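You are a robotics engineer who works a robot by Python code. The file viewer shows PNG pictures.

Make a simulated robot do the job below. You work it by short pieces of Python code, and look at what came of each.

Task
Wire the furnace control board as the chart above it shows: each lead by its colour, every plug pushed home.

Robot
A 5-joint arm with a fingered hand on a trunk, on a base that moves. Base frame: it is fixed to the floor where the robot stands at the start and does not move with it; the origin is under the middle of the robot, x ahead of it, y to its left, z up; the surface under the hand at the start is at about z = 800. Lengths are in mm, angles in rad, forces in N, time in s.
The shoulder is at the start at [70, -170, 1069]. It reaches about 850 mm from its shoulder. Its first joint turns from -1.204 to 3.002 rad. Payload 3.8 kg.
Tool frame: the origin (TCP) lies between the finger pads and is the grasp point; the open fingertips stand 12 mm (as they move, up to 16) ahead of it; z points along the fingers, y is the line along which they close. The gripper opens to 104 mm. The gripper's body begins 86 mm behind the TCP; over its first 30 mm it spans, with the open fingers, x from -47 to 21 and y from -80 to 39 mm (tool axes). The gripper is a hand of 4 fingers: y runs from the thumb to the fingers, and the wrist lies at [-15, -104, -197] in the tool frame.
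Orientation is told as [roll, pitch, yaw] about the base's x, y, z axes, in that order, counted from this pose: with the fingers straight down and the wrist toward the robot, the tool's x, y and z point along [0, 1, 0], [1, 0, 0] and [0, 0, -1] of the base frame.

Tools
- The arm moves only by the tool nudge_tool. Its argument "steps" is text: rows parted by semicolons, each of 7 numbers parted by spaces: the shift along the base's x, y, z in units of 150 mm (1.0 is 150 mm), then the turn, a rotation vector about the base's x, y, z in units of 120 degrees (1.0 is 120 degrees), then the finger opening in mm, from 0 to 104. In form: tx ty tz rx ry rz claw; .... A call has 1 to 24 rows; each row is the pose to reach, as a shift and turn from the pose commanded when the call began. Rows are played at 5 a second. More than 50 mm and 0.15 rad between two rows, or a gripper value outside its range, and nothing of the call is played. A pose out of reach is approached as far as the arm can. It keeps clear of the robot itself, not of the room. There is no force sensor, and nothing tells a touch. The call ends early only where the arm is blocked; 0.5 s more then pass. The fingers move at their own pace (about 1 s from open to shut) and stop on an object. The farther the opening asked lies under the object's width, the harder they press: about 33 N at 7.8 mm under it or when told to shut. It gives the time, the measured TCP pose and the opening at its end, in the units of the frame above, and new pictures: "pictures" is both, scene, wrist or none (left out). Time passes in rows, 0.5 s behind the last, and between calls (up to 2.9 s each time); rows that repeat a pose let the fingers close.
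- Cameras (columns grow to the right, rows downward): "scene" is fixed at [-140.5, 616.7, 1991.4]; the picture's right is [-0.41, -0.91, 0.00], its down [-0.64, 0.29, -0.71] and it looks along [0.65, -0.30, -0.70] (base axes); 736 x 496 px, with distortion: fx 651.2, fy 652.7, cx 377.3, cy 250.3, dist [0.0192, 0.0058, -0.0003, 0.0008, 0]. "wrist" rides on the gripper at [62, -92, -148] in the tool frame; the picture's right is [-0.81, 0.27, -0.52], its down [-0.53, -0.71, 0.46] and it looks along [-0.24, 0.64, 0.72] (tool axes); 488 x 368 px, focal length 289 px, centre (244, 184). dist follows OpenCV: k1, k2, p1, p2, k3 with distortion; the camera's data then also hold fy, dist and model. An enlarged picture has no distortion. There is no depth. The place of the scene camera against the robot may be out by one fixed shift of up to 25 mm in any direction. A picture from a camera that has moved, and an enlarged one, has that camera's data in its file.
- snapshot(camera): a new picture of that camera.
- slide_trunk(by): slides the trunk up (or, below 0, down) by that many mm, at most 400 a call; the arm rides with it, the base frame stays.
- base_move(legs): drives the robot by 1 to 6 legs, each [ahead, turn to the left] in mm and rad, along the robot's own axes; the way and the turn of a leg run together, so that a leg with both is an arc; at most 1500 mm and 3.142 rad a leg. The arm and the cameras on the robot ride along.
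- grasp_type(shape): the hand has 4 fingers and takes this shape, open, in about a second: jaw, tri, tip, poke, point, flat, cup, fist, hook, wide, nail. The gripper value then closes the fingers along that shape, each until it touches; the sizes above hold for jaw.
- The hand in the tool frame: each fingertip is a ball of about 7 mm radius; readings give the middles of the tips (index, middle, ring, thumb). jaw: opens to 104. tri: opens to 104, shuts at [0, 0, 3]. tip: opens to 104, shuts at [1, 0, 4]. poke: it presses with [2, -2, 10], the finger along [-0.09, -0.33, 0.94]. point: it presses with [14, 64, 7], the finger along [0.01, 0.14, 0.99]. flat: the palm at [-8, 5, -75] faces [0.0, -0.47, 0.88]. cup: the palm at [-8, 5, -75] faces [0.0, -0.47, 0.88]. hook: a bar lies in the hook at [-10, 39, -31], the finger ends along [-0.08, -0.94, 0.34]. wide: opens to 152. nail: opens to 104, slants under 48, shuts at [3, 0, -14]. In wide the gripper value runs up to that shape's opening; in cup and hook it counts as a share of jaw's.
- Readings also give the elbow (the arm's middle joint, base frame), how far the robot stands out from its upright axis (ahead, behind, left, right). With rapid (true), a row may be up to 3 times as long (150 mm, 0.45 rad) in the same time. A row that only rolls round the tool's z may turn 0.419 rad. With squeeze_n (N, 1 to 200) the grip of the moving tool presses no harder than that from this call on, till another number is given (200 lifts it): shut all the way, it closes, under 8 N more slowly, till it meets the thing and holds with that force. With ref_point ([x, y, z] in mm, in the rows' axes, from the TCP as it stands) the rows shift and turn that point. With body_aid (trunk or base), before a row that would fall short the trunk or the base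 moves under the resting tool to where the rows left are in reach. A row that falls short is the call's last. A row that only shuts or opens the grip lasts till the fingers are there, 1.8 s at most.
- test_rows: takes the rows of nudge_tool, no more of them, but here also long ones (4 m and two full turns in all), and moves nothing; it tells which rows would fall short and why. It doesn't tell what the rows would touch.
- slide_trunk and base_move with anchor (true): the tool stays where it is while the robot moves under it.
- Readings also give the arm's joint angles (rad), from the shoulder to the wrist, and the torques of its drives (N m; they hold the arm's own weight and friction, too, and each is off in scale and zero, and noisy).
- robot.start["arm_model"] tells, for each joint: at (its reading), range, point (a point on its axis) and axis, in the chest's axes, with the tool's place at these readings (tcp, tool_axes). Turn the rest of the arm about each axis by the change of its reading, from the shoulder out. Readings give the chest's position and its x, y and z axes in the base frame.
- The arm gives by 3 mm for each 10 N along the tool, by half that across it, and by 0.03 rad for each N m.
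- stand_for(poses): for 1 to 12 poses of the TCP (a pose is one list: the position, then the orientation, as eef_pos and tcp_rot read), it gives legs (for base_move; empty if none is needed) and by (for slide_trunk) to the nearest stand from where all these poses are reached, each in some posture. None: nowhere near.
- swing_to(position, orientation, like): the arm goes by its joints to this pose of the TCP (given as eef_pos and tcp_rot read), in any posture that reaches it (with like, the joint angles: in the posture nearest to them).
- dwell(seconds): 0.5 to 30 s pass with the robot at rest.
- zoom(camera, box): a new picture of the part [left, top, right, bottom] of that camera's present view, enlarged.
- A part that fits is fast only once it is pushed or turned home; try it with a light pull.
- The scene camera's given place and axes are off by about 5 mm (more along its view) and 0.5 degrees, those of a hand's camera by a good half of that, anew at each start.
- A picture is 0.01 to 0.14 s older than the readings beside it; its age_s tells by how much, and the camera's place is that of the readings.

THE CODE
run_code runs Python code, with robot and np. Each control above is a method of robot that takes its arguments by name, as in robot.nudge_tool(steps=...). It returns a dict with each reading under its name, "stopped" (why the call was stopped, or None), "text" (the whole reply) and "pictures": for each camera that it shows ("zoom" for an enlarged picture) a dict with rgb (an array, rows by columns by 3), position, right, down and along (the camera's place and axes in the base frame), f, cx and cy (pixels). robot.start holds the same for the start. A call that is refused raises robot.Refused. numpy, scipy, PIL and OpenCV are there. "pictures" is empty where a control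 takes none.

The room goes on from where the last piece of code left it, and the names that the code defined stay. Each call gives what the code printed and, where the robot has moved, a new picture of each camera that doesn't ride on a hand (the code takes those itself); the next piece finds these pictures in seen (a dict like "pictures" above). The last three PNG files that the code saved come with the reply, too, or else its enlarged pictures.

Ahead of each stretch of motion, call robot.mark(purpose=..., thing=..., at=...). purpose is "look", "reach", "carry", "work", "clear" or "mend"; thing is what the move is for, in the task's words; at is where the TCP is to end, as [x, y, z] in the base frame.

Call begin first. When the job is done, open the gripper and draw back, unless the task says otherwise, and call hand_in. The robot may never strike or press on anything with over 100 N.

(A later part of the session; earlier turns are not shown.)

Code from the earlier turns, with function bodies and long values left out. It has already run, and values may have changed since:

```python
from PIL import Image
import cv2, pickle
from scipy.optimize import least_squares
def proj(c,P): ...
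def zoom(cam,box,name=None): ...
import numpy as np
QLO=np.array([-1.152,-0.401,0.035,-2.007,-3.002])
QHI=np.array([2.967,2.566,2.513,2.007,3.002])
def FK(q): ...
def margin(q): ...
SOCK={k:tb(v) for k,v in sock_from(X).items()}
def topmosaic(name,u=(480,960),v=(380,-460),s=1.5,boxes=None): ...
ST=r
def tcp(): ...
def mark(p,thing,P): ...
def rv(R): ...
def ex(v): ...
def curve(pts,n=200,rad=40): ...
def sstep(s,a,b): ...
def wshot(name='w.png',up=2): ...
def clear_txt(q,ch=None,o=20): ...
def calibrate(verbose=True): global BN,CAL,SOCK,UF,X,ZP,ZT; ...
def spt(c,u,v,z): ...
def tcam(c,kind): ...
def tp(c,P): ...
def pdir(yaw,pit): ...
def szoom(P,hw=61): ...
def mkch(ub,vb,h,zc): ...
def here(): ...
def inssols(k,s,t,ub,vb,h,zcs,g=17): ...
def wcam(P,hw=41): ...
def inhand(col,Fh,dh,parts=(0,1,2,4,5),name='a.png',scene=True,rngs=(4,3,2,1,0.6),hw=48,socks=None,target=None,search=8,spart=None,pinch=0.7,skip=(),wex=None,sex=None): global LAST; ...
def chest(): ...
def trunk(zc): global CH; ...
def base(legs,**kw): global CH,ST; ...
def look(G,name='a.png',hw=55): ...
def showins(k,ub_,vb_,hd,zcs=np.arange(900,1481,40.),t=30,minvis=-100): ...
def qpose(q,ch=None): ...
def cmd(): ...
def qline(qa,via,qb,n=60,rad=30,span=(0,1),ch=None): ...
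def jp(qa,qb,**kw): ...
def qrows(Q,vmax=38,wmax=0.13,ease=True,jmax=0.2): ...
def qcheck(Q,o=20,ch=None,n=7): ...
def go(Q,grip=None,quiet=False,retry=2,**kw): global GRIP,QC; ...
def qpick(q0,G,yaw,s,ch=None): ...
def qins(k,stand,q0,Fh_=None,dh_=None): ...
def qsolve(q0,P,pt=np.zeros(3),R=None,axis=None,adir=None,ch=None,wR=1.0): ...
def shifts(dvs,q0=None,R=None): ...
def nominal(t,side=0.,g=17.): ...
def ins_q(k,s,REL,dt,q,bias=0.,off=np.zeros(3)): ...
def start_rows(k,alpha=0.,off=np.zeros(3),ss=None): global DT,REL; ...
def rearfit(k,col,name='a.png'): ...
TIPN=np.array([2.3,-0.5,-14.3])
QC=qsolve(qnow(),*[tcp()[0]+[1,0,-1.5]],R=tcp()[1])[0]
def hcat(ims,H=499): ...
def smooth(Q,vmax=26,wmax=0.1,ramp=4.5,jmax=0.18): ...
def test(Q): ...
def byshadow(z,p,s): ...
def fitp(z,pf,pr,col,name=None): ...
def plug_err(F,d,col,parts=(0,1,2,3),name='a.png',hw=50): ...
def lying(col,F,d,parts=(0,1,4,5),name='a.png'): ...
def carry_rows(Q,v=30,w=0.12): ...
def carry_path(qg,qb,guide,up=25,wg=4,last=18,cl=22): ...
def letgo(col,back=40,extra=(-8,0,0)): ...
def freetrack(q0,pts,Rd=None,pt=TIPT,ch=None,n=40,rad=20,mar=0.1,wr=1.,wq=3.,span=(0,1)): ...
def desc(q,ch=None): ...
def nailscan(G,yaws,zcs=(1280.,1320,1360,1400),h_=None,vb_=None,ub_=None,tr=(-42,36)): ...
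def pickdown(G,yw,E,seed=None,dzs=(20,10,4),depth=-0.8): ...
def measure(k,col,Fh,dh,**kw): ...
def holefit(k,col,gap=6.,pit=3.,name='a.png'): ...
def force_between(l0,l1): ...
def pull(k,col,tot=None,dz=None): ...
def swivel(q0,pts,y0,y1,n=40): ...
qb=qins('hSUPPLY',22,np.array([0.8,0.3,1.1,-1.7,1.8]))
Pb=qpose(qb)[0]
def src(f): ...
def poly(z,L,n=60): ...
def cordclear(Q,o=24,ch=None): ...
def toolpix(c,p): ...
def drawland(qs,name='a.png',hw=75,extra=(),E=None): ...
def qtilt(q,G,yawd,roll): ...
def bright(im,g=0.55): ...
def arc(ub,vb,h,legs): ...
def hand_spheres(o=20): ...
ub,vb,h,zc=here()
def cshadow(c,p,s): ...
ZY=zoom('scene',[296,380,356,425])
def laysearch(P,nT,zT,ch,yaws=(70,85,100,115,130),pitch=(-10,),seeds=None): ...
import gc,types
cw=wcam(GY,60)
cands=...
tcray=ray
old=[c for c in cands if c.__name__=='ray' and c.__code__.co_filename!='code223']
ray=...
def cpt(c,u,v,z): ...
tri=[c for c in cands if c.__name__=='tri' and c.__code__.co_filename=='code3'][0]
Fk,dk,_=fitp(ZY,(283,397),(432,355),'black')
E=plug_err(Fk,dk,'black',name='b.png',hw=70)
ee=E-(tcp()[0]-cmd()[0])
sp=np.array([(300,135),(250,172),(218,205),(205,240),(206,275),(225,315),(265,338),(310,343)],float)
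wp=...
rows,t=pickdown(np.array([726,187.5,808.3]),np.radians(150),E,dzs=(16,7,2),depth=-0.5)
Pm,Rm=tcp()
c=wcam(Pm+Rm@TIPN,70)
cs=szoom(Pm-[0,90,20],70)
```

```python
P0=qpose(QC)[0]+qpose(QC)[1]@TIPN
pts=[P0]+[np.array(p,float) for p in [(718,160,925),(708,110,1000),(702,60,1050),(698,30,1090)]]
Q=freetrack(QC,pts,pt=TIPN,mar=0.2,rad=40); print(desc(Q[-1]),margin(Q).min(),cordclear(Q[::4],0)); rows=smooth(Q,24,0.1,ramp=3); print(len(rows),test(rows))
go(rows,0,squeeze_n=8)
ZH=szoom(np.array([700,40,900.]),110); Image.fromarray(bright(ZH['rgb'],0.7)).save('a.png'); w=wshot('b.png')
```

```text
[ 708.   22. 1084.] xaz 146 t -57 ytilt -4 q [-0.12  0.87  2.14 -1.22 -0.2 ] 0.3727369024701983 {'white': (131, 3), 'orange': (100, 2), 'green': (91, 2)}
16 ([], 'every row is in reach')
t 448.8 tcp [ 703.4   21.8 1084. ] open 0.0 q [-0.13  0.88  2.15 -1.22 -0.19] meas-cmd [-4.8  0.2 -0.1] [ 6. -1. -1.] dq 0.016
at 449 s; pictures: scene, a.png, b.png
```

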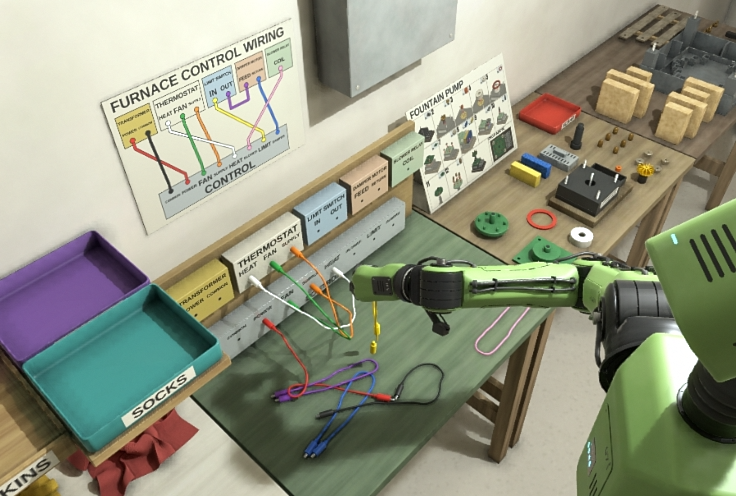

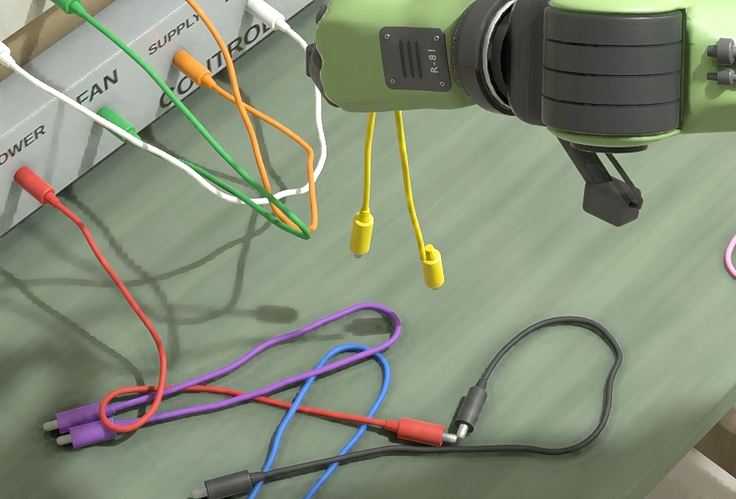

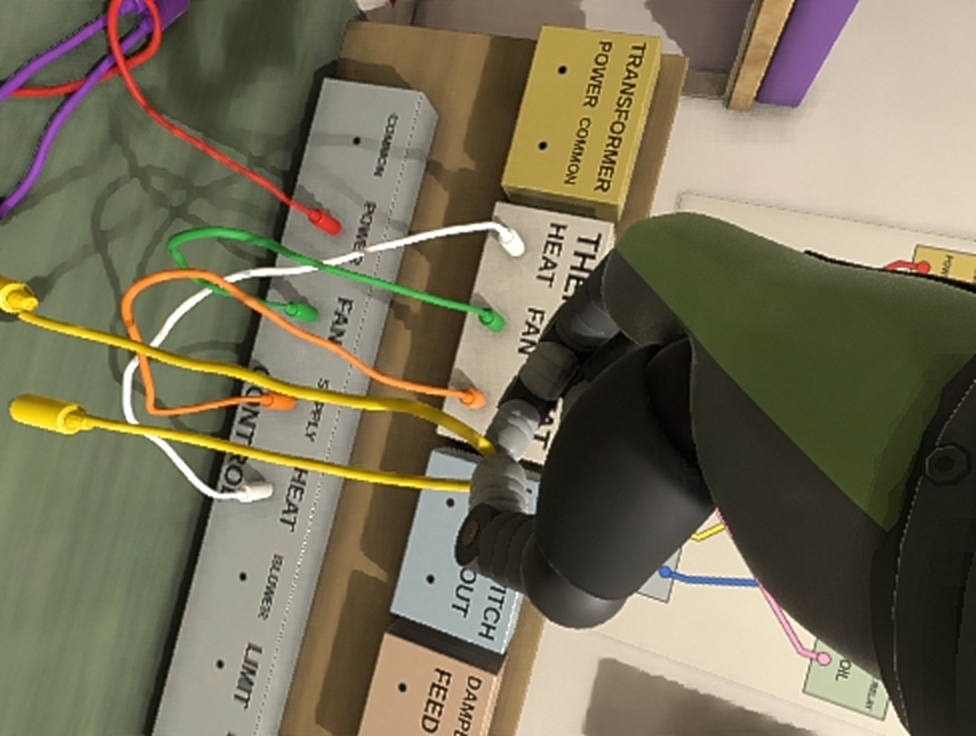

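```python
ZH=szoom(np.array([700,40,900.]),110); w=wshot('b.png'); cw=tcam(w,'w'); Image.fromarray(bright(ZH['rgb'],0.7)).save('a.png')
tips=tcp()[0]+tcp()[1]@TIPN; print(tips.round(0))
for P in [(740,-140,1060),(700,-220,980),(660,-285,900),(632,-325,850)]:
    out=[]
    for y in (130,140,150):
        q,t=qpick(np.array([-0.4,1.0,1.6,-0.6,0.]),np.array(P,float),np.radians(y),1); out.append(f'y{y} t{t:.0f} m{margin(q):.2f} {q.round(1)} {clear_txt(q,o=5).get("table")}')
    print(P,' | '.join(out))
```

```text
[ 693.   30. 1090.]
qpick residual 15.259276095095975
qpick residual 32.29811418446862
(740, -140, 1060) y130 t-53 m0.53 [-0.6  1.5  1.8 -0.8  0.7] None | y140 t-52 m0.54 [-0.6  1.5  1.7 -0.7  0.6] None | y150 t-4 m0.25 [-0.9  1.8  1.1  0.7  1.4] None
(700, -220, 980) y130 t-7 m0.24 [-0.9  1.6  1.1  0.4  1.4] None | y140 t-13 m0.26 [-0.9  1.6  1.1  0.5  1.2] None | y150 t-19 m0.29 [-0.9  1.5  1.1  0.5  1. ] None
(660, -285, 900) y130 t-27 m0.43 [-0.7  1.2  1.1  0.2  0.8] None | y140 t-31 m0.46 [-0.7  1.2  1.   0.3  0.6] None | y150 t-36 m0.51 [-0.6  1.1  1.   0.5  0.4] None
(632, -325, 850) y130 t-34 m0.49 [-0.5  1.   0.9  0.3  0.5] (42, 0) | y140 t-39 m0.38 [-0.5  1.   0.8  0.5  0.3] (42, 0) | y150 t-47 m0.20 [-0.4  0.9  0.6  0.7 -0. ] (42, 0)
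at 453 s; pictures: b.png, a.png
```

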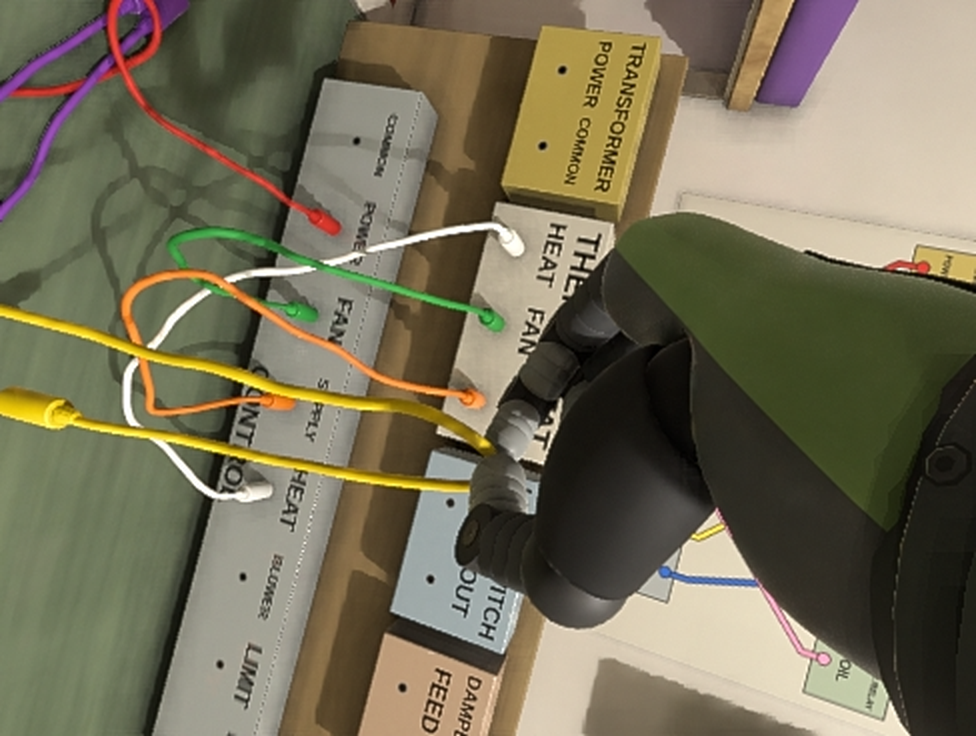

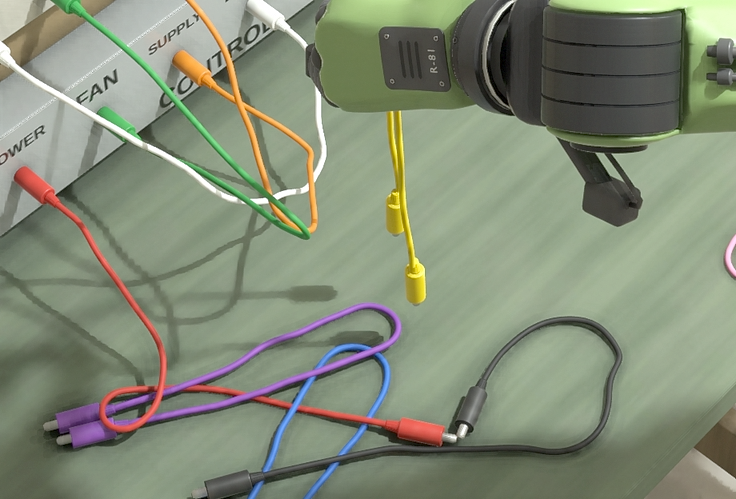

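```python
for p,s in [((417,304),(383,338)),((436,290),(394,327)),((396,236),(336,294)),((358,257),(297,314))]: print(cshadow(ZH,p,s))
def laypath(T,yawd,L,zend=838,side=0.,drag=1.,zlift=25):
    """tips path: the lowest plug touches when the tips are at T, z=800.5+L"""
    d=pdir(np.radians(yawd),0); n=np.array([d[1],-d[0],0]); z0=800.5+L; out=[np.r_[T[:2],z0+zlift]+d*6,np.r_[T[:2],z0]]
    for dz in [10,25,50,90,130,170,210,250,290]:
        if z0-dz<zend+12: break
        H=L-dz; x=(np.sqrt(L*L-H*H)-np.interp(dz,[0,10,50,100,200],[0,36,45,35,12]))*drag
        out.append(np.r_[T[:2],z0-dz]-d*x+n*side*min(1,dz/25))
    H=zend-800.5; out.append(np.r_[T[:2],zend]-d*(np.sqrt(L*L-H*H)-8)*drag+n*side); return out
print(np.round(laypath(np.array([725,-135.]),58,245,side=25)))
```

```text
(array([683.,  14., 835.]), array([-2.7, -0.4]))
(array([679.,   0., 839.]), array([-5.6, -0.8]))
(array([718.,  -3., 859.]), array([-6.9, -1.2]))
(array([724.,  26., 859.]), array([-8.1, -1.5]))
[[ 728. -130. 1070.]
 [ 725. -135. 1046.]
 [ 716. -169. 1036.]
 [ 710. -206. 1020.]
 [ 691. -236.  996.]
 [ 665. -278.  956.]
 [ 646. -308.  916.]
 [ 633. -330.  876.]
 [ 622. -347.  838.]]
at 453 s; pictures: none, as the robot has not moved
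```

```python
def track2(q0,pts,Rd=None,pt=TIPN,ch=None,n=60,rad=15,mar=0.15,wr=3.,wq=4.,span=(0,1),q2max=1.3):
    c,Rc=ch or chest(); q=np.array(q0,float); out=[]; R0=qpose(q0,ch)[1]; dv=rv((R0 if Rd is None else Rd)@R0.T)
    lo=QLO+mar*np.array([1,0.3,1,1,1])+np.array([0,0,0.29,0,0]); hi=QHI-mar; hi[1]=q2max
    for P,x in zip(curve(pts,n,rad),sstep(np.linspace(0,1,n),*span)):
        Pc_=Rc.T@(P-c); Rw=Rc.T@ex(dv*x)@R0; qp=q.copy()
        def f(q):
            p,R,_,_=FK(q); return np.r_[p+R@pt-Pc_,wr*(R-Rw).ravel(),wq*(q-qp),40*np.maximum(lo-q,0),40*np.maximum(q-hi,0)]
        q=least_squares(f,q).x; out.append(q)
    return np.array(out)
def tipsof(q,ch=None):
    P,R=qpose(q,ch); return P+R@TIPN
def showq(Q,n=8,ch=None):
    for i in np.linspace(0,len(Q)-1,n).astype(int): print('  ',tipsof(Q[i],ch).round(0),desc(Q[i],ch).split('] ',1)[1])
dl=pdir(np.radians(58),0); M=np.array([751,-148,0.])
pts=[tipsof(QC),np.array([722,-60,1085.]),np.array([735,-99,1054.]),np.array([752,-156,1031.])]+[M-dl*x+[0,0,z_] for x,z_ in [(45,1018),(80,1000),(130,965),(172,925),(204,885),(230,840)]]
qe,te=qpick(np.array([-0.5,1.0,0.8,0.5,0.3]),pts[-1],np.radians(140),1); print(desc(qe),margin(qe))
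Q=track2(QC,pts,Rd=qpose(qe)[1],n=80); showq(Q,10); print(margin(Q).min(),cordclear(Q[::4],0)); qcheck(Q,o=5)
```

```text
[ 638. -350.  831.] xaz 140 t -43 ytilt -0 q [-0.39  0.92  0.57  0.55  0.13] 0.19824534470289312
   [ 698.   30. 1090.] xaz 146 t -57 ytilt -4 q [-0.12  0.87  2.14 -1.22 -0.2 ]
   [ 711.  -20. 1087.] xaz 147 t -59 ytilt -7 q [-0.19  1.02  2.08 -1.19 -0.07]
   [ 726.  -73. 1075.] xaz 145 t -59 ytilt -7 q [-0.36  1.23  1.97 -1.06  0.19]
   [ 741. -120. 1046.] xaz 143 t -57 ytilt -7 q [-0.46  1.3   1.81 -0.87  0.34]
   [ 740. -170. 1025.] xaz 142 t -57 ytilt -10 q [-0.5   1.3   1.69 -0.84  0.37]
   [ 713. -209. 1004.] xaz 143 t -57 ytilt -14 q [-0.57  1.3   1.67 -0.92  0.42]
   [ 688. -250.  972.] xaz 144 t -55 ytilt -17 q [-0.68  1.3   1.59 -0.85  0.49]
   [ 665. -286.  934.] xaz 144 t -48 ytilt -18 q [-0.78  1.3   1.46 -0.59  0.57]
   [ 645. -318.  890.] xaz 143 t -37 ytilt -11 q [-0.75  1.19  1.13  0.02  0.52]
   [ 629. -343.  840.] xaz 140 t -41 ytilt -5 q [-0.48  0.96  0.76  0.31  0.22]
0.32555668595606624 {'white': (191, 0), 'orange': (136, 5), 'green': (158, 1)}
margins [0.33 1.05 0.37 0.78 2.39] clear {'table': (31, 0)} path [(708, 21, 1084), (728, -60, 1080), (750, -129, 1039), (732, -200, 1010), (693, -261, 966), (661, -311, 906), (636, -351, 830)]
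at 453 s; pictures: none, as the robot has not moved
```

```python
rows=smooth(Q,24,0.11,ramp=3); print(len(rows),test(rows[:24]))
go(rows,0,squeeze_n=8)
im=topmosaic('top.png',u=(480,960),v=(150,-440),s=2.0); w=wshot('b.png')
```

```text
26 ([], 'every row is in reach')
t 458.8 tcp [ 720.3 -211.5 1004.7] open 0.0 q [-0.57  1.31  1.7  -0.93  0.42] meas-cmd [-5.   0.   0.2] [ 1.  0. -4.] dq 0.018
t 461.9 tcp [ 631.9 -351.8  829.3] open 0.0 q [-0.49  0.96  0.76  0.32  0.22] meas-cmd [-5.  -0.7 -1.5] [2. 3. 5.] dq 0.007
at 462 s; pictures: scene, top.png, b.png
```

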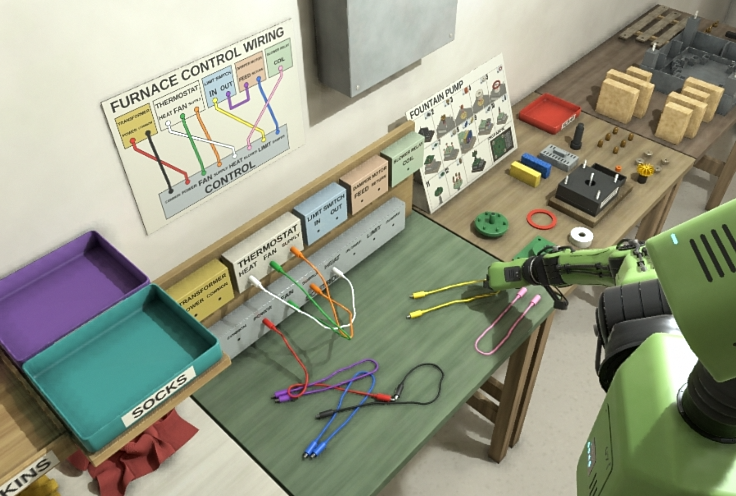

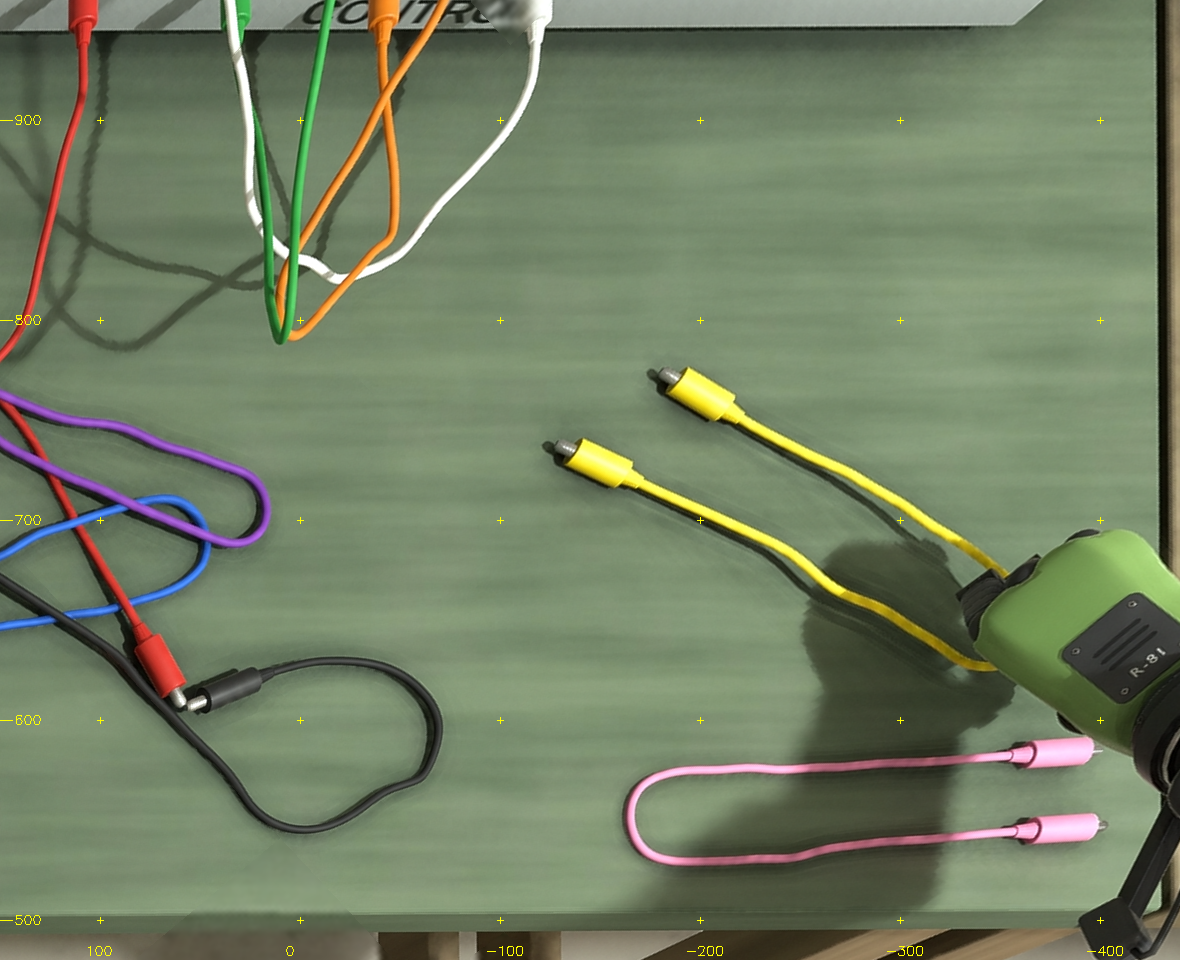

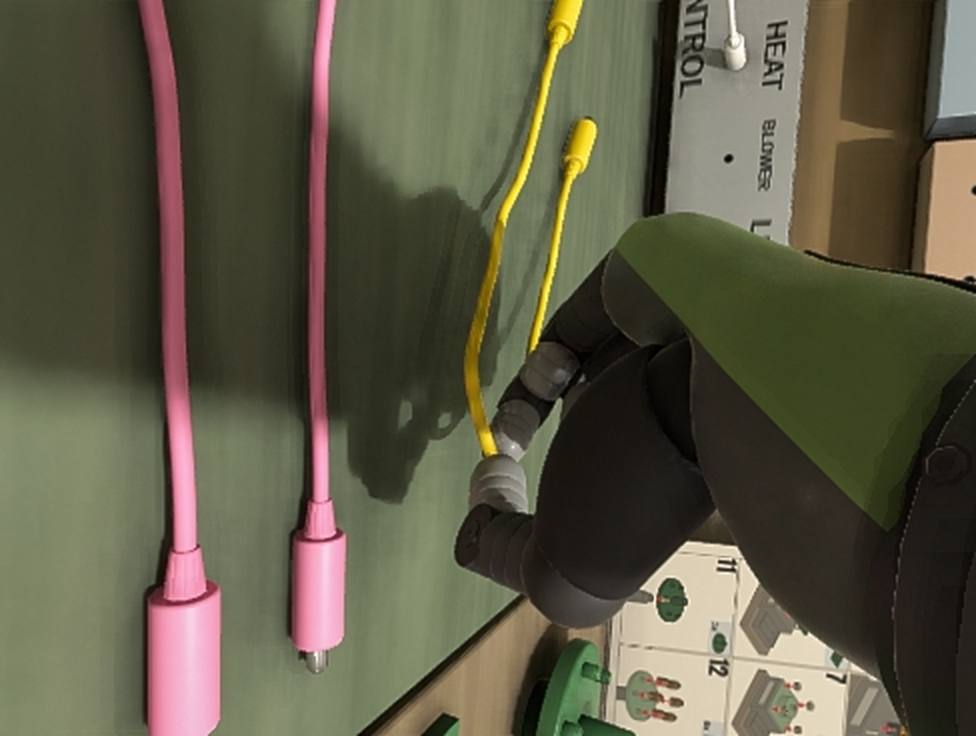

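```python
rows=shifts([[0,0,-6],[-1,-2,-13]]); qr=rows[-1]; up=shifts([[0,0,8],[-2,4,25],[-4,12,50]],qr)
print(test(rows+up),margin(np.array(rows+up)).min())
mark('clear','yellow lead',qpose(up[-1])[0])
go(rows+[qr,qr]+up,[0,0]+[24]*5)
ZY=zoom('scene',[398,268,508,336]); Image.fromarray(bright(ZY['rgb'],0.8)).save('a.png')
```

```text
([], 'every row is in reach') 0.29024197562765053
t 464.5 tcp [ 628.9 -340.8  869.2] open 24.3 q [-0.76  1.16  1.04  0.16  0.52] meas-cmd [-3.   0.3  1.4] [ 3.  7. -0.] dq 0.014
at 465 s; pictures: scene, a.png
```

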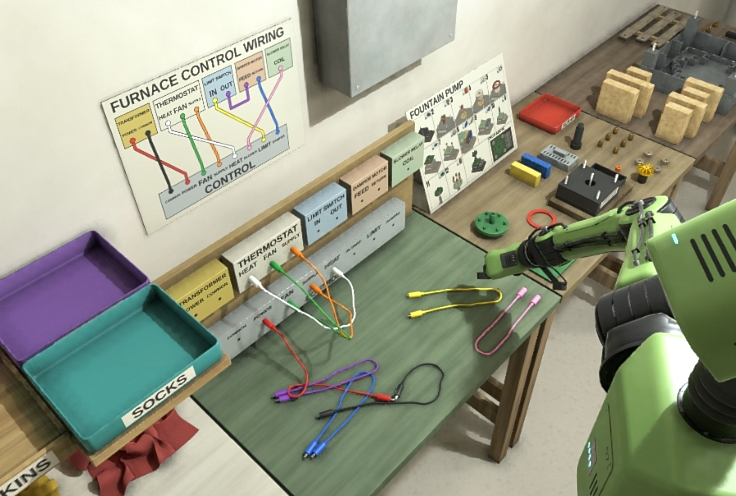

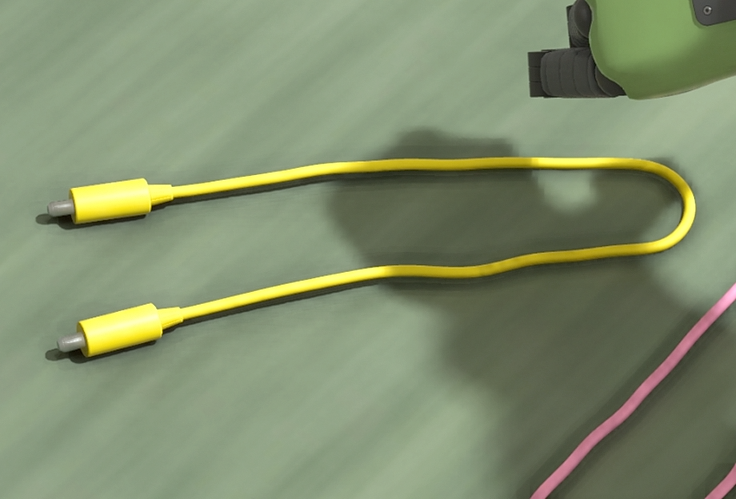

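```python
FYA,dYA,i1=fitp(ZY,(72,206),(149,196),'yellow'); FYB,dYB,i2=fitp(ZY,(82,340),(160,321),'yellow')
yaw_=lambda d:float(np.degrees(np.arctan2(d[1],d[0])))
print(FYA.round(1),yaw_(dYA),FYB.round(1),yaw_(dYB))
legs=[[-190,np.radians(-12)],[60,np.radians(-39)],[172,0],[66,np.radians(33.5)]]; u2,v2,h2=arc(ub,vb,h,legs); print(u2,v2,np.degrees(h2))
GA=FYA-17*dYA; GA[2]=806.
nailscan(GA,[yaw_(dYA),yaw_(dYA)-5,yaw_(dYA)-10],zcs=(1280.,1330,1380),h_=np.degrees(h2),vb_=v2,ub_=u2,tr=(-42,40))
for k in ('cLIMIT','IN'): print(k); showins(k,u2,v2,np.degrees(h2),zcs=np.array([1280.,1330,1380]),t=30 if k[0]=='c' else 20)
```

```text
F [ 778.437 -182.366  807.617] yaw,pitch [53.4 -0. ] [] sd [0.15 0.13 0.17] [0.6 0.6] n [52] rms 0.64
F [ 733.906 -137.194  807.644] yaw,pitch [62.4  0.1] [] sd [0.18 0.15 0.17] [0.6 0.6] n [49] rms 1.02
[ 778.4 -182.4  807.6] 53.39610918374827 [ 733.9 -137.2  807.6] 62.351828720568065
181.5288116586843 6.869630064404592 15.011306844575428
  yaw53.39610918374827: z1280/t15a/m0.6/[ 0.   0.4  1.7 -1.1  1.1] z1330/t20a/m0.6/[ 0.   0.4  1.5 -0.9  1.1] z1380/t24a/m0.5/[ 0.   0.3  1.3 -0.6  1.1]
  yaw48.39610918374827: z1280/t23a/m0.6/[-0.   0.4  1.7 -1.   1.3] z1330/t32a/m0.6/[-0.   0.4  1.5 -0.7  1.3] z1380/t39a/m0.5/[-0.   0.4  1.2 -0.3  1.4]
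  yaw43.39610918374827: 
cLIMIT
   zc 1280 roll 24 br 0 mar 0.55 [ 0.62  0.38  1.04 -1.29  1.94] vis [2, -1, 6] {'table': 49, 'dev': 16}
   zc 1330 roll 26 br 0 mar 0.47 [ 0.63  0.35  0.84 -1.11  1.95] vis [2, 0, 6] {'table': 48, 'dev': 16}
   zc 1380 roll 28 br 0 mar 0.12 [ 0.73  0.33  0.49 -0.84  1.94] vis [1, 0, 6] {'table': 47, 'dev': 16}
IN
   zc 1280 roll 36 br 0 mar 0.19 [ 0.91  0.14  1.17 -1.82  1.94] vis [-5, 3, 7] {'dev': 12}
   zc 1330 roll 36 br 0 mar 0.31 [ 0.85  0.13  1.11 -1.69  1.95] vis [-5, 3, 7] {'dev': 12}
   zc 1380 roll 36 br 0 mar 0.30 [ 0.81  0.13  1.01 -1.55  1.96] vis [-5, 3, 7] {'dev': 12}
at 465 s; pictures: 980_zoom.png, 981_zoom.png
```

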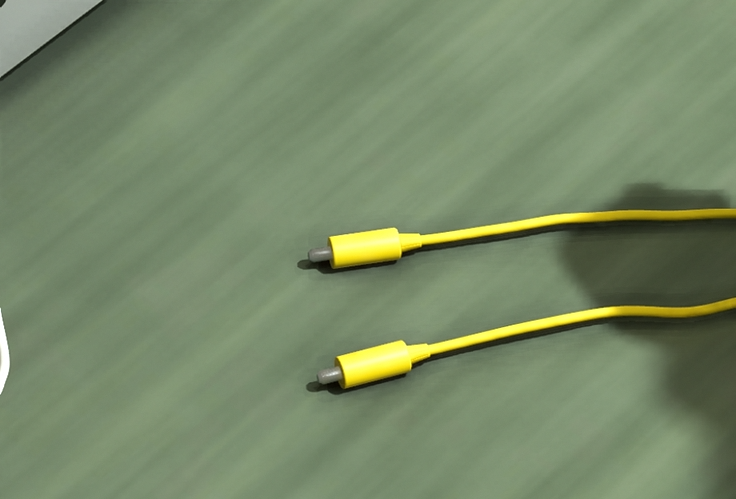

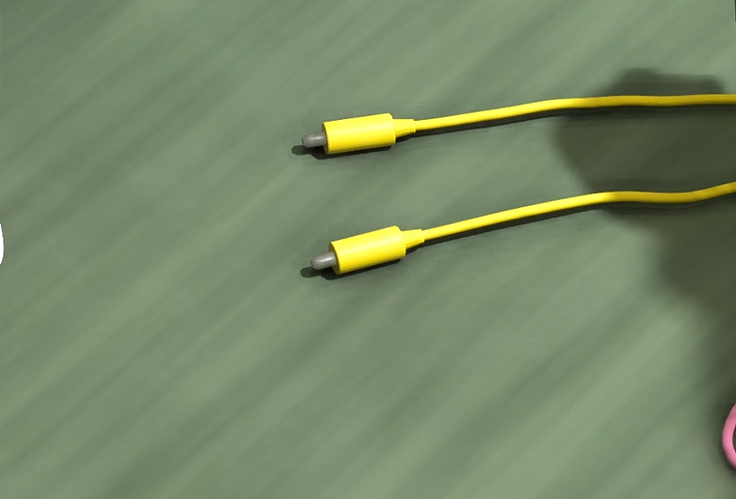

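```python
legs=[[-190,np.radians(-12)],[60,np.radians(-40)],[174,0],[66,np.radians(36)]]; u2,v2,h2=arc(ub,vb,h,legs); print(u2,v2,np.degrees(h2))
chA=mkch(u2,v2,h2,1330.)
qg,t=qpick(np.array([0,0.4,1.5,-0.7,1.3]),GA,np.radians(48),1,chA); print(t,desc(qg,chA))
qpre=qsolve(qg,qpose(qg,chA)[0]+[-35,0,115],R=qpose(qg,chA)[1],ch=chA)[0]; print(desc(qpre,chA),'now at',desc(qpre))
Q=jp(QC,qpre,o=24,cl=60); qcheck(Q,o=24); print(cordclear(Q[::3])); rows=qrows(Q,42,0.145); print(len(rows),test(rows))
for i in range(1,5):
    c_=mkch(*arc(ub,vb,h,legs[:i]),zc); print(np.round(c_[0]),tipsof(qpre,c_).round(0))
```

```text
182.24873884609192 3.1373091752120588 16.51130684457539
41.84988000408762 [ 774. -191.  794.] xaz 48 t 42 ytilt -0 q [-0.11  0.43  1.44 -0.46  1.52]
[ 739. -191.  909.] xaz 48 t 42 ytilt 1 q [-0.29  0.64  1.96 -0.82  1.75] now at [653. 114. 958.] xaz 64 t 42 ytilt 1 q [-0.29  0.64  1.96 -0.82  1.75]
margins [0.32 0.82 0.56 1.19 1.25] clear {'table': (67, 0)} path [(631, -341, 867), (639, -266, 876), (644, -187, 889), (647, -112, 904), (648, -36, 923), (649, 37, 940), (652, 114, 958)]
{'white': (141, 36), 'orange': (107, 46), 'green': (97, 46)}
15 ([], 'every row is in reach')
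[-105.   62. 1481.] [ 458.  -98. 1072.]
[ -47.   63. 1481.] [ 282. -422. 1072.]
[ 117.    5. 1481.] [ 446. -480. 1072.]
[ 182.    3. 1481.] [ 733. -196. 1072.]
at 465 s; pictures: scene
```

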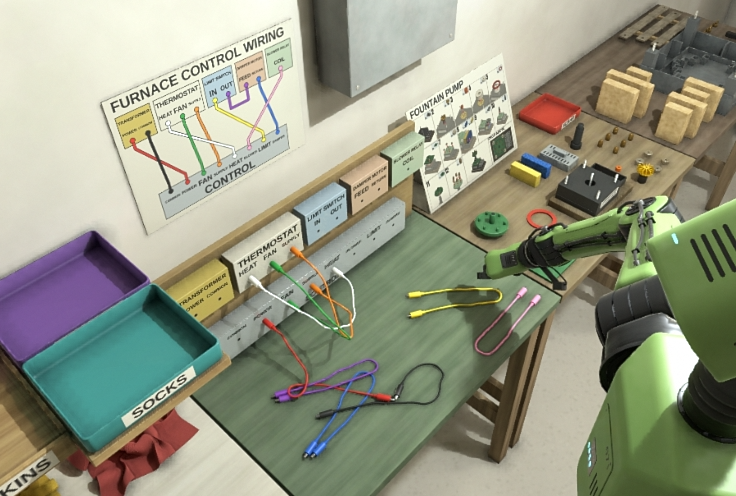

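```python
mark('reach','yellow plug',qpose(qg,chA)[0])
if go(rows,24):
    base(legs); trunk(1330.)
ub,vb,h,zc=here(); print(ub,vb,np.degrees(h),zc,desc(QC))
nailscan(GA,[52,50,49,48],zcs=(zc,),tr=(-42,42))
```

```text
t 468.0 tcp [649.7 115.1 958. ] open 24.3 q [-0.29  0.64  1.96 -0.81  1.75] meas-cmd [-3.   0.9 -0.1] [ 3. -0.  6.] dq 0.003
t 474.4 stopped: None | tcp [ 724.917 -218.096  956.6  ] open 24.3 | q [-0.293  0.642  1.957 -0.813  1.754] | chest [ 179.043    1.61  1378.5  ] h 13.65
t 475.6 stopped: None | tcp [ 723.426 -218.561  910.2  ] open 24.3 | q [-0.295  0.641  1.957 -0.813  1.754] | chest [ 179.043    1.61  1330.   ] h 13.65
179.0431465566241 1.609866796735234 13.653940923374593 1330.4 [ 725. -220.  909.] xaz 45 t 42 ytilt 1 q [-0.29  0.64  1.96 -0.82  1.75]
  yaw52: z1330/t24a/m0.5/[ 0.   0.3  1.5 -0.8  1.2]
  yaw50: z1330/t28a/m0.5/[ 0.   0.4  1.5 -0.8  1.2]
  yaw49: z1330/t31a/m0.5/[-0.   0.4  1.5 -0.7  1.3]
  yaw48: z1330/t34a/m0.5/[-0.   0.4  1.4 -0.6  1.3]
at 476 s; pictures: scene
```

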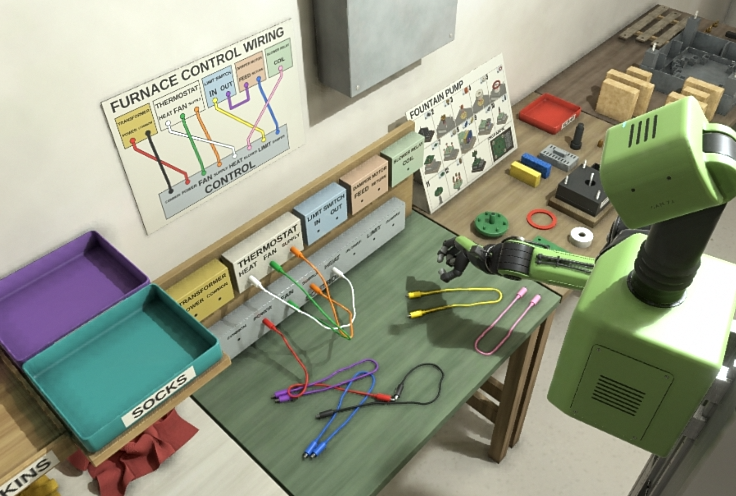

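```python
yw=np.radians(48); qg,t=qpick(qg,GA+[3,-1,0],yw,1); qh=shifts([[0,0,27]],qg)[0]
Q=qline(QC,[qpose(qh)[0]+[0,0,30]],qh,n=30); rows=qrows(Q,28,0.12); print(t,len(rows),test(rows))
go(rows,24)
E=plug_err(FYA,dYA,'yellow',name='b.png'); 
rows,t=pickdown(GA,yw,E); drawland([rows[-1]],E=E); print(rows[-1].round(2))
```

```text
33.39301645007994 6 ([], 'every row is in reach')
t 477.3 tcp [ 772.6 -191.1  818.9] open 24.3 q [-0.03  0.38  1.55 -0.74  1.35] meas-cmd [-3.1  1.8 -0.9] [ 6. -3.  0.] dq 0.008
F [ 779.013 -182.016  807.634] yaw,pitch [53.3 -0. ] [] sd [0.11 0.1  0.17] [0.5 0.6] n [26] rms 0.52
reading error [-0.6 -0.4 -0. ] true-cmd [-3.6  1.5 -0.9]
pick t 33.2
[-0.    0.36  1.44 -0.66  1.32]
at 477 s; pictures: scene, b.png, a.png
```

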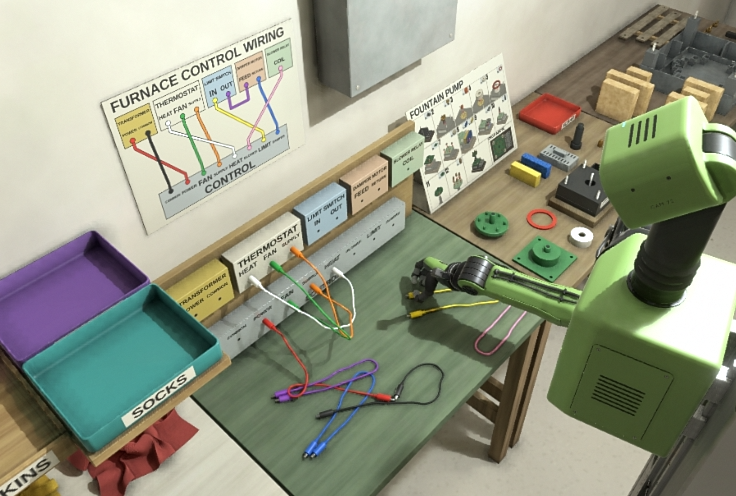

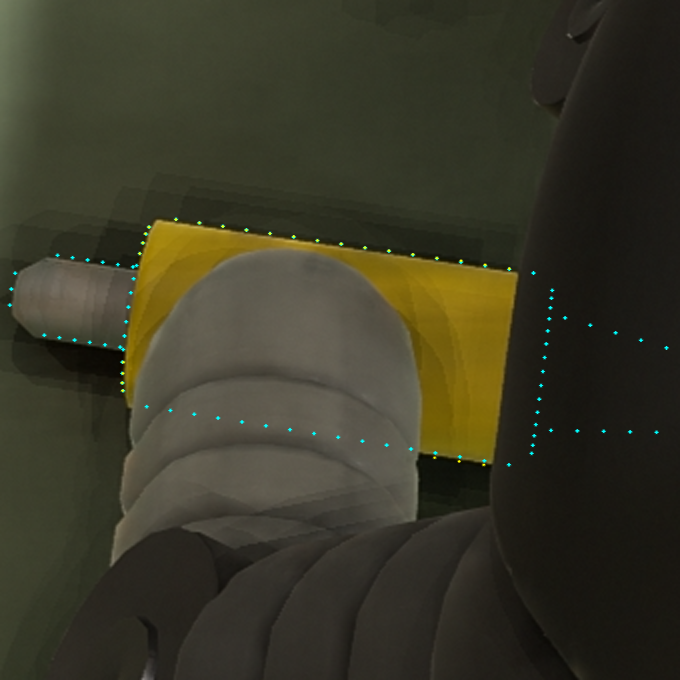

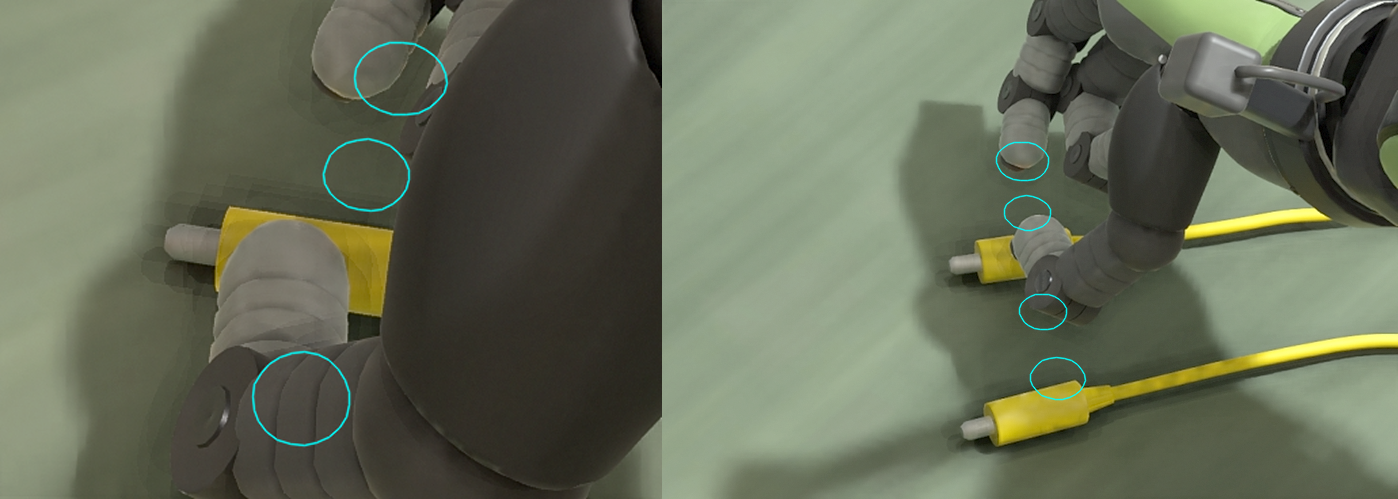

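```python
go(rows,[22]*len(rows),quiet=True); go([QC]*3,0,squeeze_n=5)
F2,d2=lying('yellow',FYA,dYA); P_,R_=tcp(); dh=R_.T@d2; Fh=R_.T@(F2-P_); print('t',np.degrees(np.arctan2(dh[2],dh[0])).round(1),'side',np.degrees(np.arcsin(dh[1])).round(1),'grip',((TIPN-Fh)@dh).round(1))
```

```text
t 479.6 tcp [ 776.8 -191.6  794.2] open 8.9 q [ 0.    0.36  1.44 -0.66  1.32] meas-cmd [0.5 1.8 2.2] [-2. -4.  2.] dq 0.003
F [ 780.51 -180.48  807.89] yaw,pitch [49.9  1. ] scene off [ 0.94 -0.61] sd [0.1  0.08 0.16] [0.4 0.5] n [44, 36] rms 1.09
in tool [16.5 -4.6 -5.5]
t 32.3 side -1.8 grip -16.8
at 480 s; pictures: scene, a.png
```

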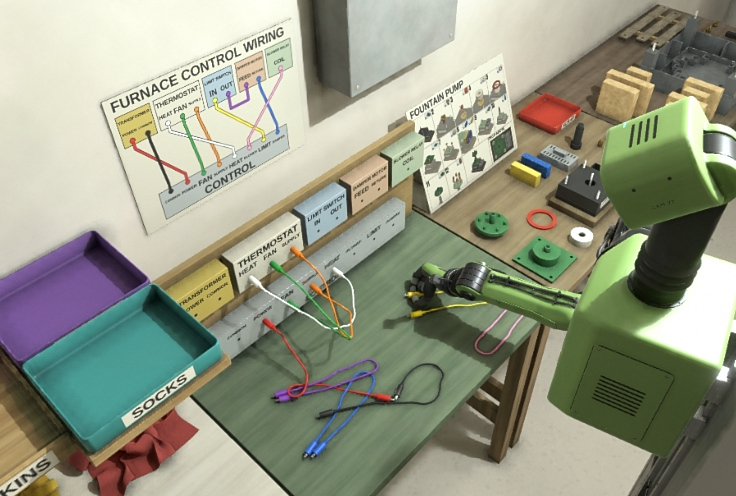

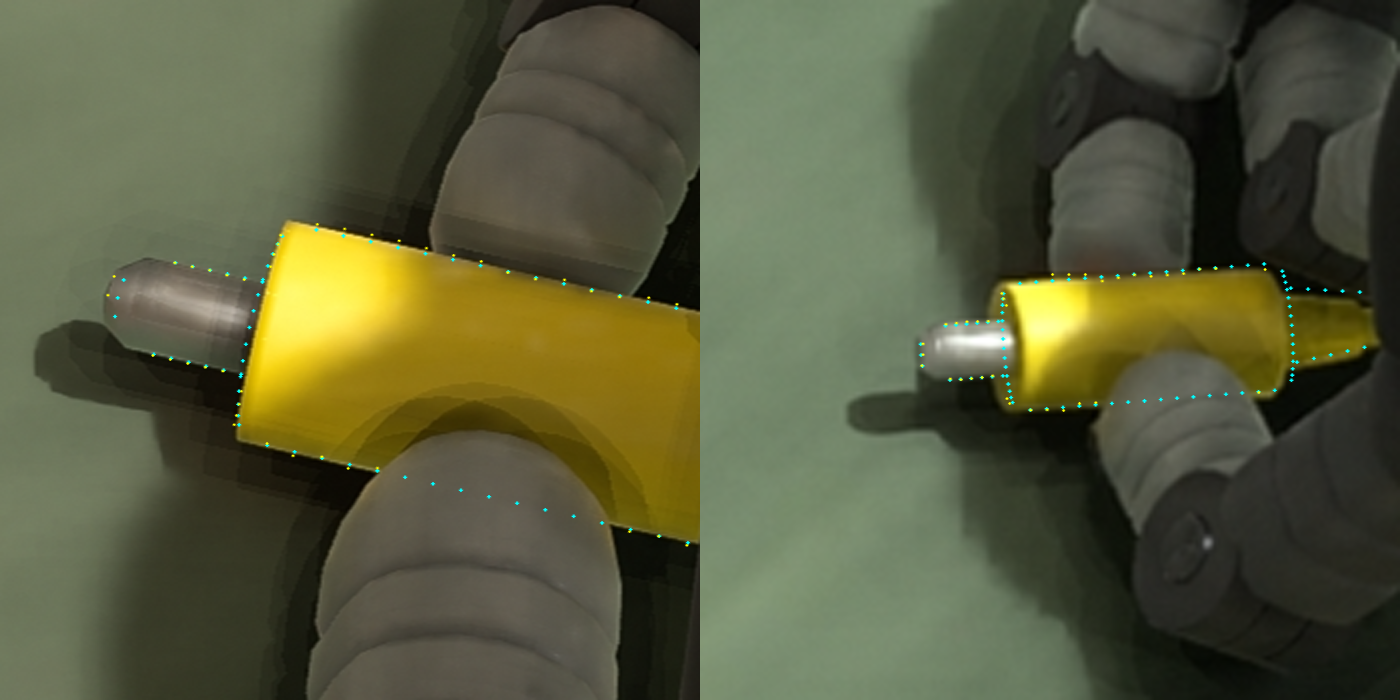

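```python
def carry_to(k,col,label,t,side,g,guide=None,seed=None,play_=True,v=30):
    global Fh,dh,qb,Pb,rows
    Fh,dh=nominal(t,side,g)
    if seed is None:
        S=inssols(k,1,t,ub,vb,h,np.array([zc])); S=S[S[:,2]==0]; seed=S[S[:,3].argmax()][4:]
    qb=qins(k,22,seed); Pb=qpose(qb)[0]
    Q=carry_path(QC,qb,guide); qcheck(Q,o=13); print(desc(qb),cordclear(Q[::2],13),'flush',cordclear(qins(k,-3,qb),13))
    rows=carry_rows(Q,v); r=test([QC]+rows[:23]); print(len(rows),r)
    if play_ and not r[0]: return play_carry(k,col,label)
def play_carry(k,col,label):
    mark('carry',f'{col} plug to {label}',Pb)
    if go([QC]+rows,0,squeeze_n=10): return measure(k,col,Fh,dh)
r=carry_to('cLIMIT','yellow','CONTROL LIMIT',30,-3,17,guide=[np.array([830,-215,850.])])
```

```text
margins [1.13 0.51 0.9  0.76 0.99] clear {'table': (-2, 0), 'strip': (30, 1), 'dev': (30, 12), 'back': (72, 1)} path [(776, -193, 791), (787, -198, 824), (806, -205, 835), (824, -211, 844), (846, -216, 850), (867, -220, 852), (901, -222, 853)]
[ 902. -223.  854.] xaz -17 t 25 ytilt -27 q [ 0.6   0.33  0.93 -1.19  1.99] {'white': (108, 72), 'orange': (165, 25), 'green': (206, 0)} flush {'white': (108, 0), 'orange': (179, 0), 'green': (238, 0)}
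13 ([], 'every row is in reach')
t 482.9 tcp [ 900.7 -219.5  854.2] open 3.5 q [ 0.6   0.33  0.94 -1.19  1.99] meas-cmd [-1.2  3.4  0.6] [ 4. -2.  5.] dq 0.004
cLIMIT off mm [ 1.09 -2.02] score 0.77 dist 179
cBLOWER off mm [ 1.11 -1.97] score 0.48 dist 163
cDAMPER off mm [ 1.09 -2.06] score 0.82 dist 196
pose fix [ 0.66  2.14 -0.48] [ 0.4  0.2 -0. ] rms 0.67 ['cLIMIT', 'cBLOWER', 'cDAMPER']
F [ 914.62 -222.43  867.07] yaw,pitch [2.8 5.5] scene off [-0.16  0.01] sd [0.06 0.04 0.32] [0.1 0.4] n [53, 24] rms 0.98
in hand [18.52 -2.2  -5.74] t 26.2 side -7.5 grip at -17.4 axis-tips [ 0.4  3.  -0. ]
pin tip - socket [-12.74   3.85   3.2 ]  front face - socket [-21.59   3.41   2.34]
at 483 s; pictures: scene, s.png, a.png
```

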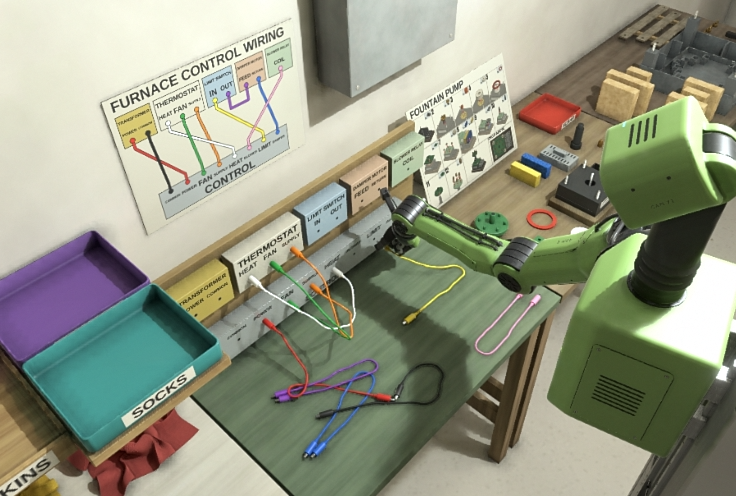

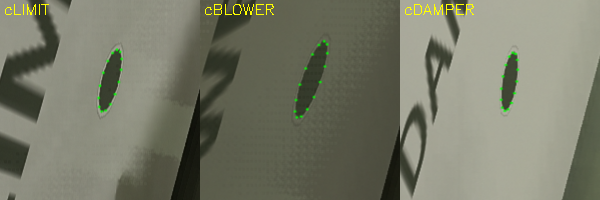

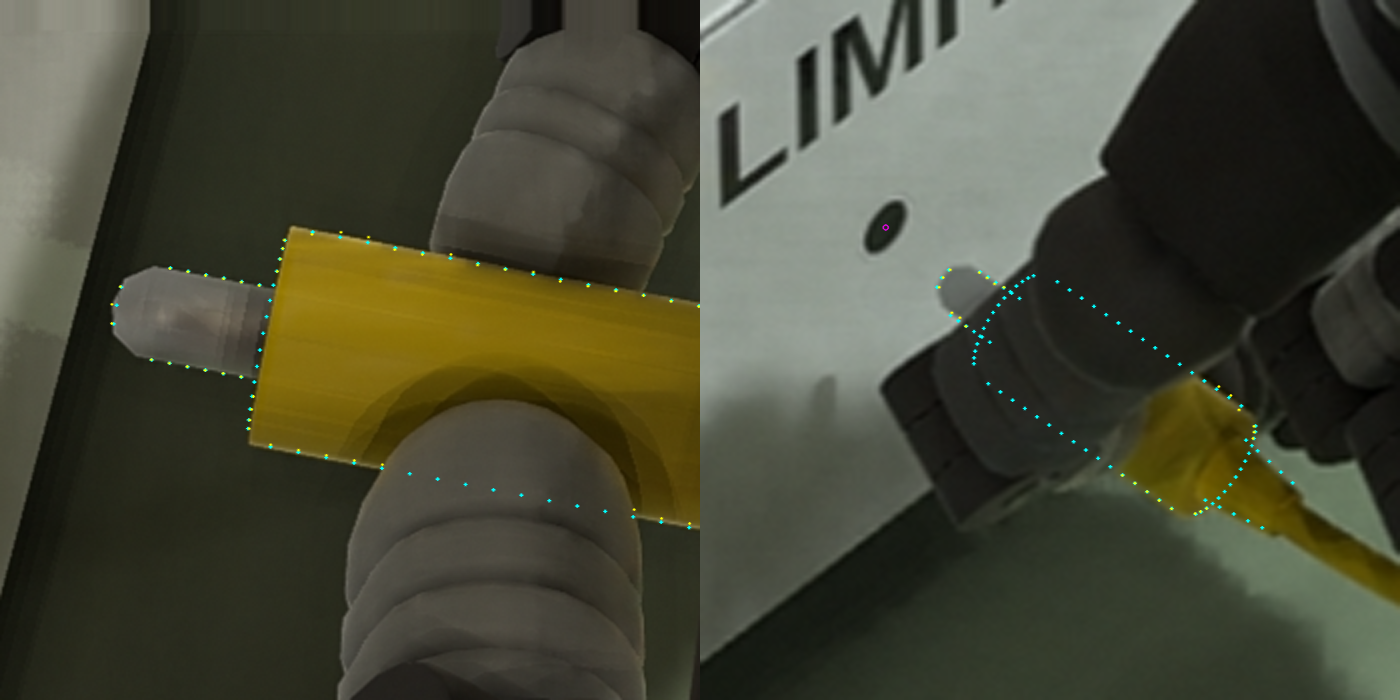

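```python
def insert2(k,col,label,alpha=0.,up=4.5,left=1.5,over=9.,off=np.zeros(3),tmax=1.35):
    s0=(SOCK[k]-LAST['F'])@BN
    rows=start_rows(k,alpha,off=off,ss=[x for x in (30,22,17,13.5,11) if x<s0-2]+[8.8,6.5,4.6])
    cl_=clear_txt(ins_q(k,-2,REL,DT,rows[-1]),o=13); cc=cordclear(ins_q(k,-2,REL,DT,rows[-1]),13); print(cc)
    if min(v[0] for v in cl_.values())<2: print('too near',cl_); return False
    mark('work',f'push {col} plug home in {label}',qpose(rows[-1])[0]+BN*4.6)
    if not go(rows,0,squeeze_n=14): return False
    tq=ST['joint torques'][5]; print('torque at start',tq); look(SOCK[k]-BN*8,hw=45,name='c.png')
    if tq>tmax: print('LOAD at start'); return False
    return push2(k,col,up,left,over,off)
def push2(k,col,up=4.5,left=1.5,over=9.,off=np.zeros(3)):
    q=QC; rows=[]
    for s in (3.6,2,0,-2.5,-5,-7.2,-over):
        x=(4.6-s)/13.6; q=ins_q(k,s,REL,DT,q,0.,off+np.array([0,left*x,up*x])); rows.append(q)
    ok=go(rows,0,squeeze_n=33); print('torque',ST['joint torques'][5])
    look(SOCK[k]-BN*8,hw=45,name='b.png'); return rearfit(k,col)[0]
g=insert2('cLIMIT','yellow','CONTROL LIMIT',alpha=0.)
```

```text
at flush {'table': (47, 2), 'strip': (7, 1), 'dev': (-9, 12), 'back': (32, 12), 'wall': (55, 12)} margin 0.24
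{'white': (112, 0), 'orange': (183, 0), 'green': (243, 0)}
too near {'table': (47, 2), 'strip': (5, 1), 'dev': (-11, 12), 'back': (30, 12), 'wall': (53, 12)}
at 483 s; pictures: none, as the robot has not moved
```

```python
Pm,Rm=tcp(); Cc=Pm+Rm@np.array([65,-99,-156.]); print('cam centre',Cc.round(1),'u gap to face',935-Cc[0])
cs=szoom(Cc,26); im=bright(cs['rgb'],0.7); u,v=tp(cs,Cc); cv2.circle(im,(int(u),int(v)),int(19*cs['f']/np.linalg.norm(Cc-cs['o'])),(0,255,255),1)
# camera frame axes
cr=np.array([-0.81,0.27,-0.52]); cd=np.array([-0.53,-0.71,0.46]); ca=np.array([-0.24,0.64,0.72]); c0=np.array([62,-92,-148.])
for a,b,c in [(11,11,(-22,0))]:
    V=np.array([c0+cr*a*i+cd*b*j+ca*kk for i in(-1,1) for j in(-1,1) for kk in c]); W=(Pm+V@Rm.T)
    for i in range(8):
        for j in range(i):
            if bin(i^j).count('1')==1: cv2.line(im,tuple(np.array(tp(cs,W[i])).astype(int)),tuple(np.array(tp(cs,W[j])).astype(int)),(255,0,255),1)
    print(W[:,0].max())
Image.fromarray(im).save('a.png')
```

```text
cam centre [ 883.6 -208.4 1049. ] u gap to face 51.39699560860072
897.5803791424343
at 483 s; pictures: a.png
```

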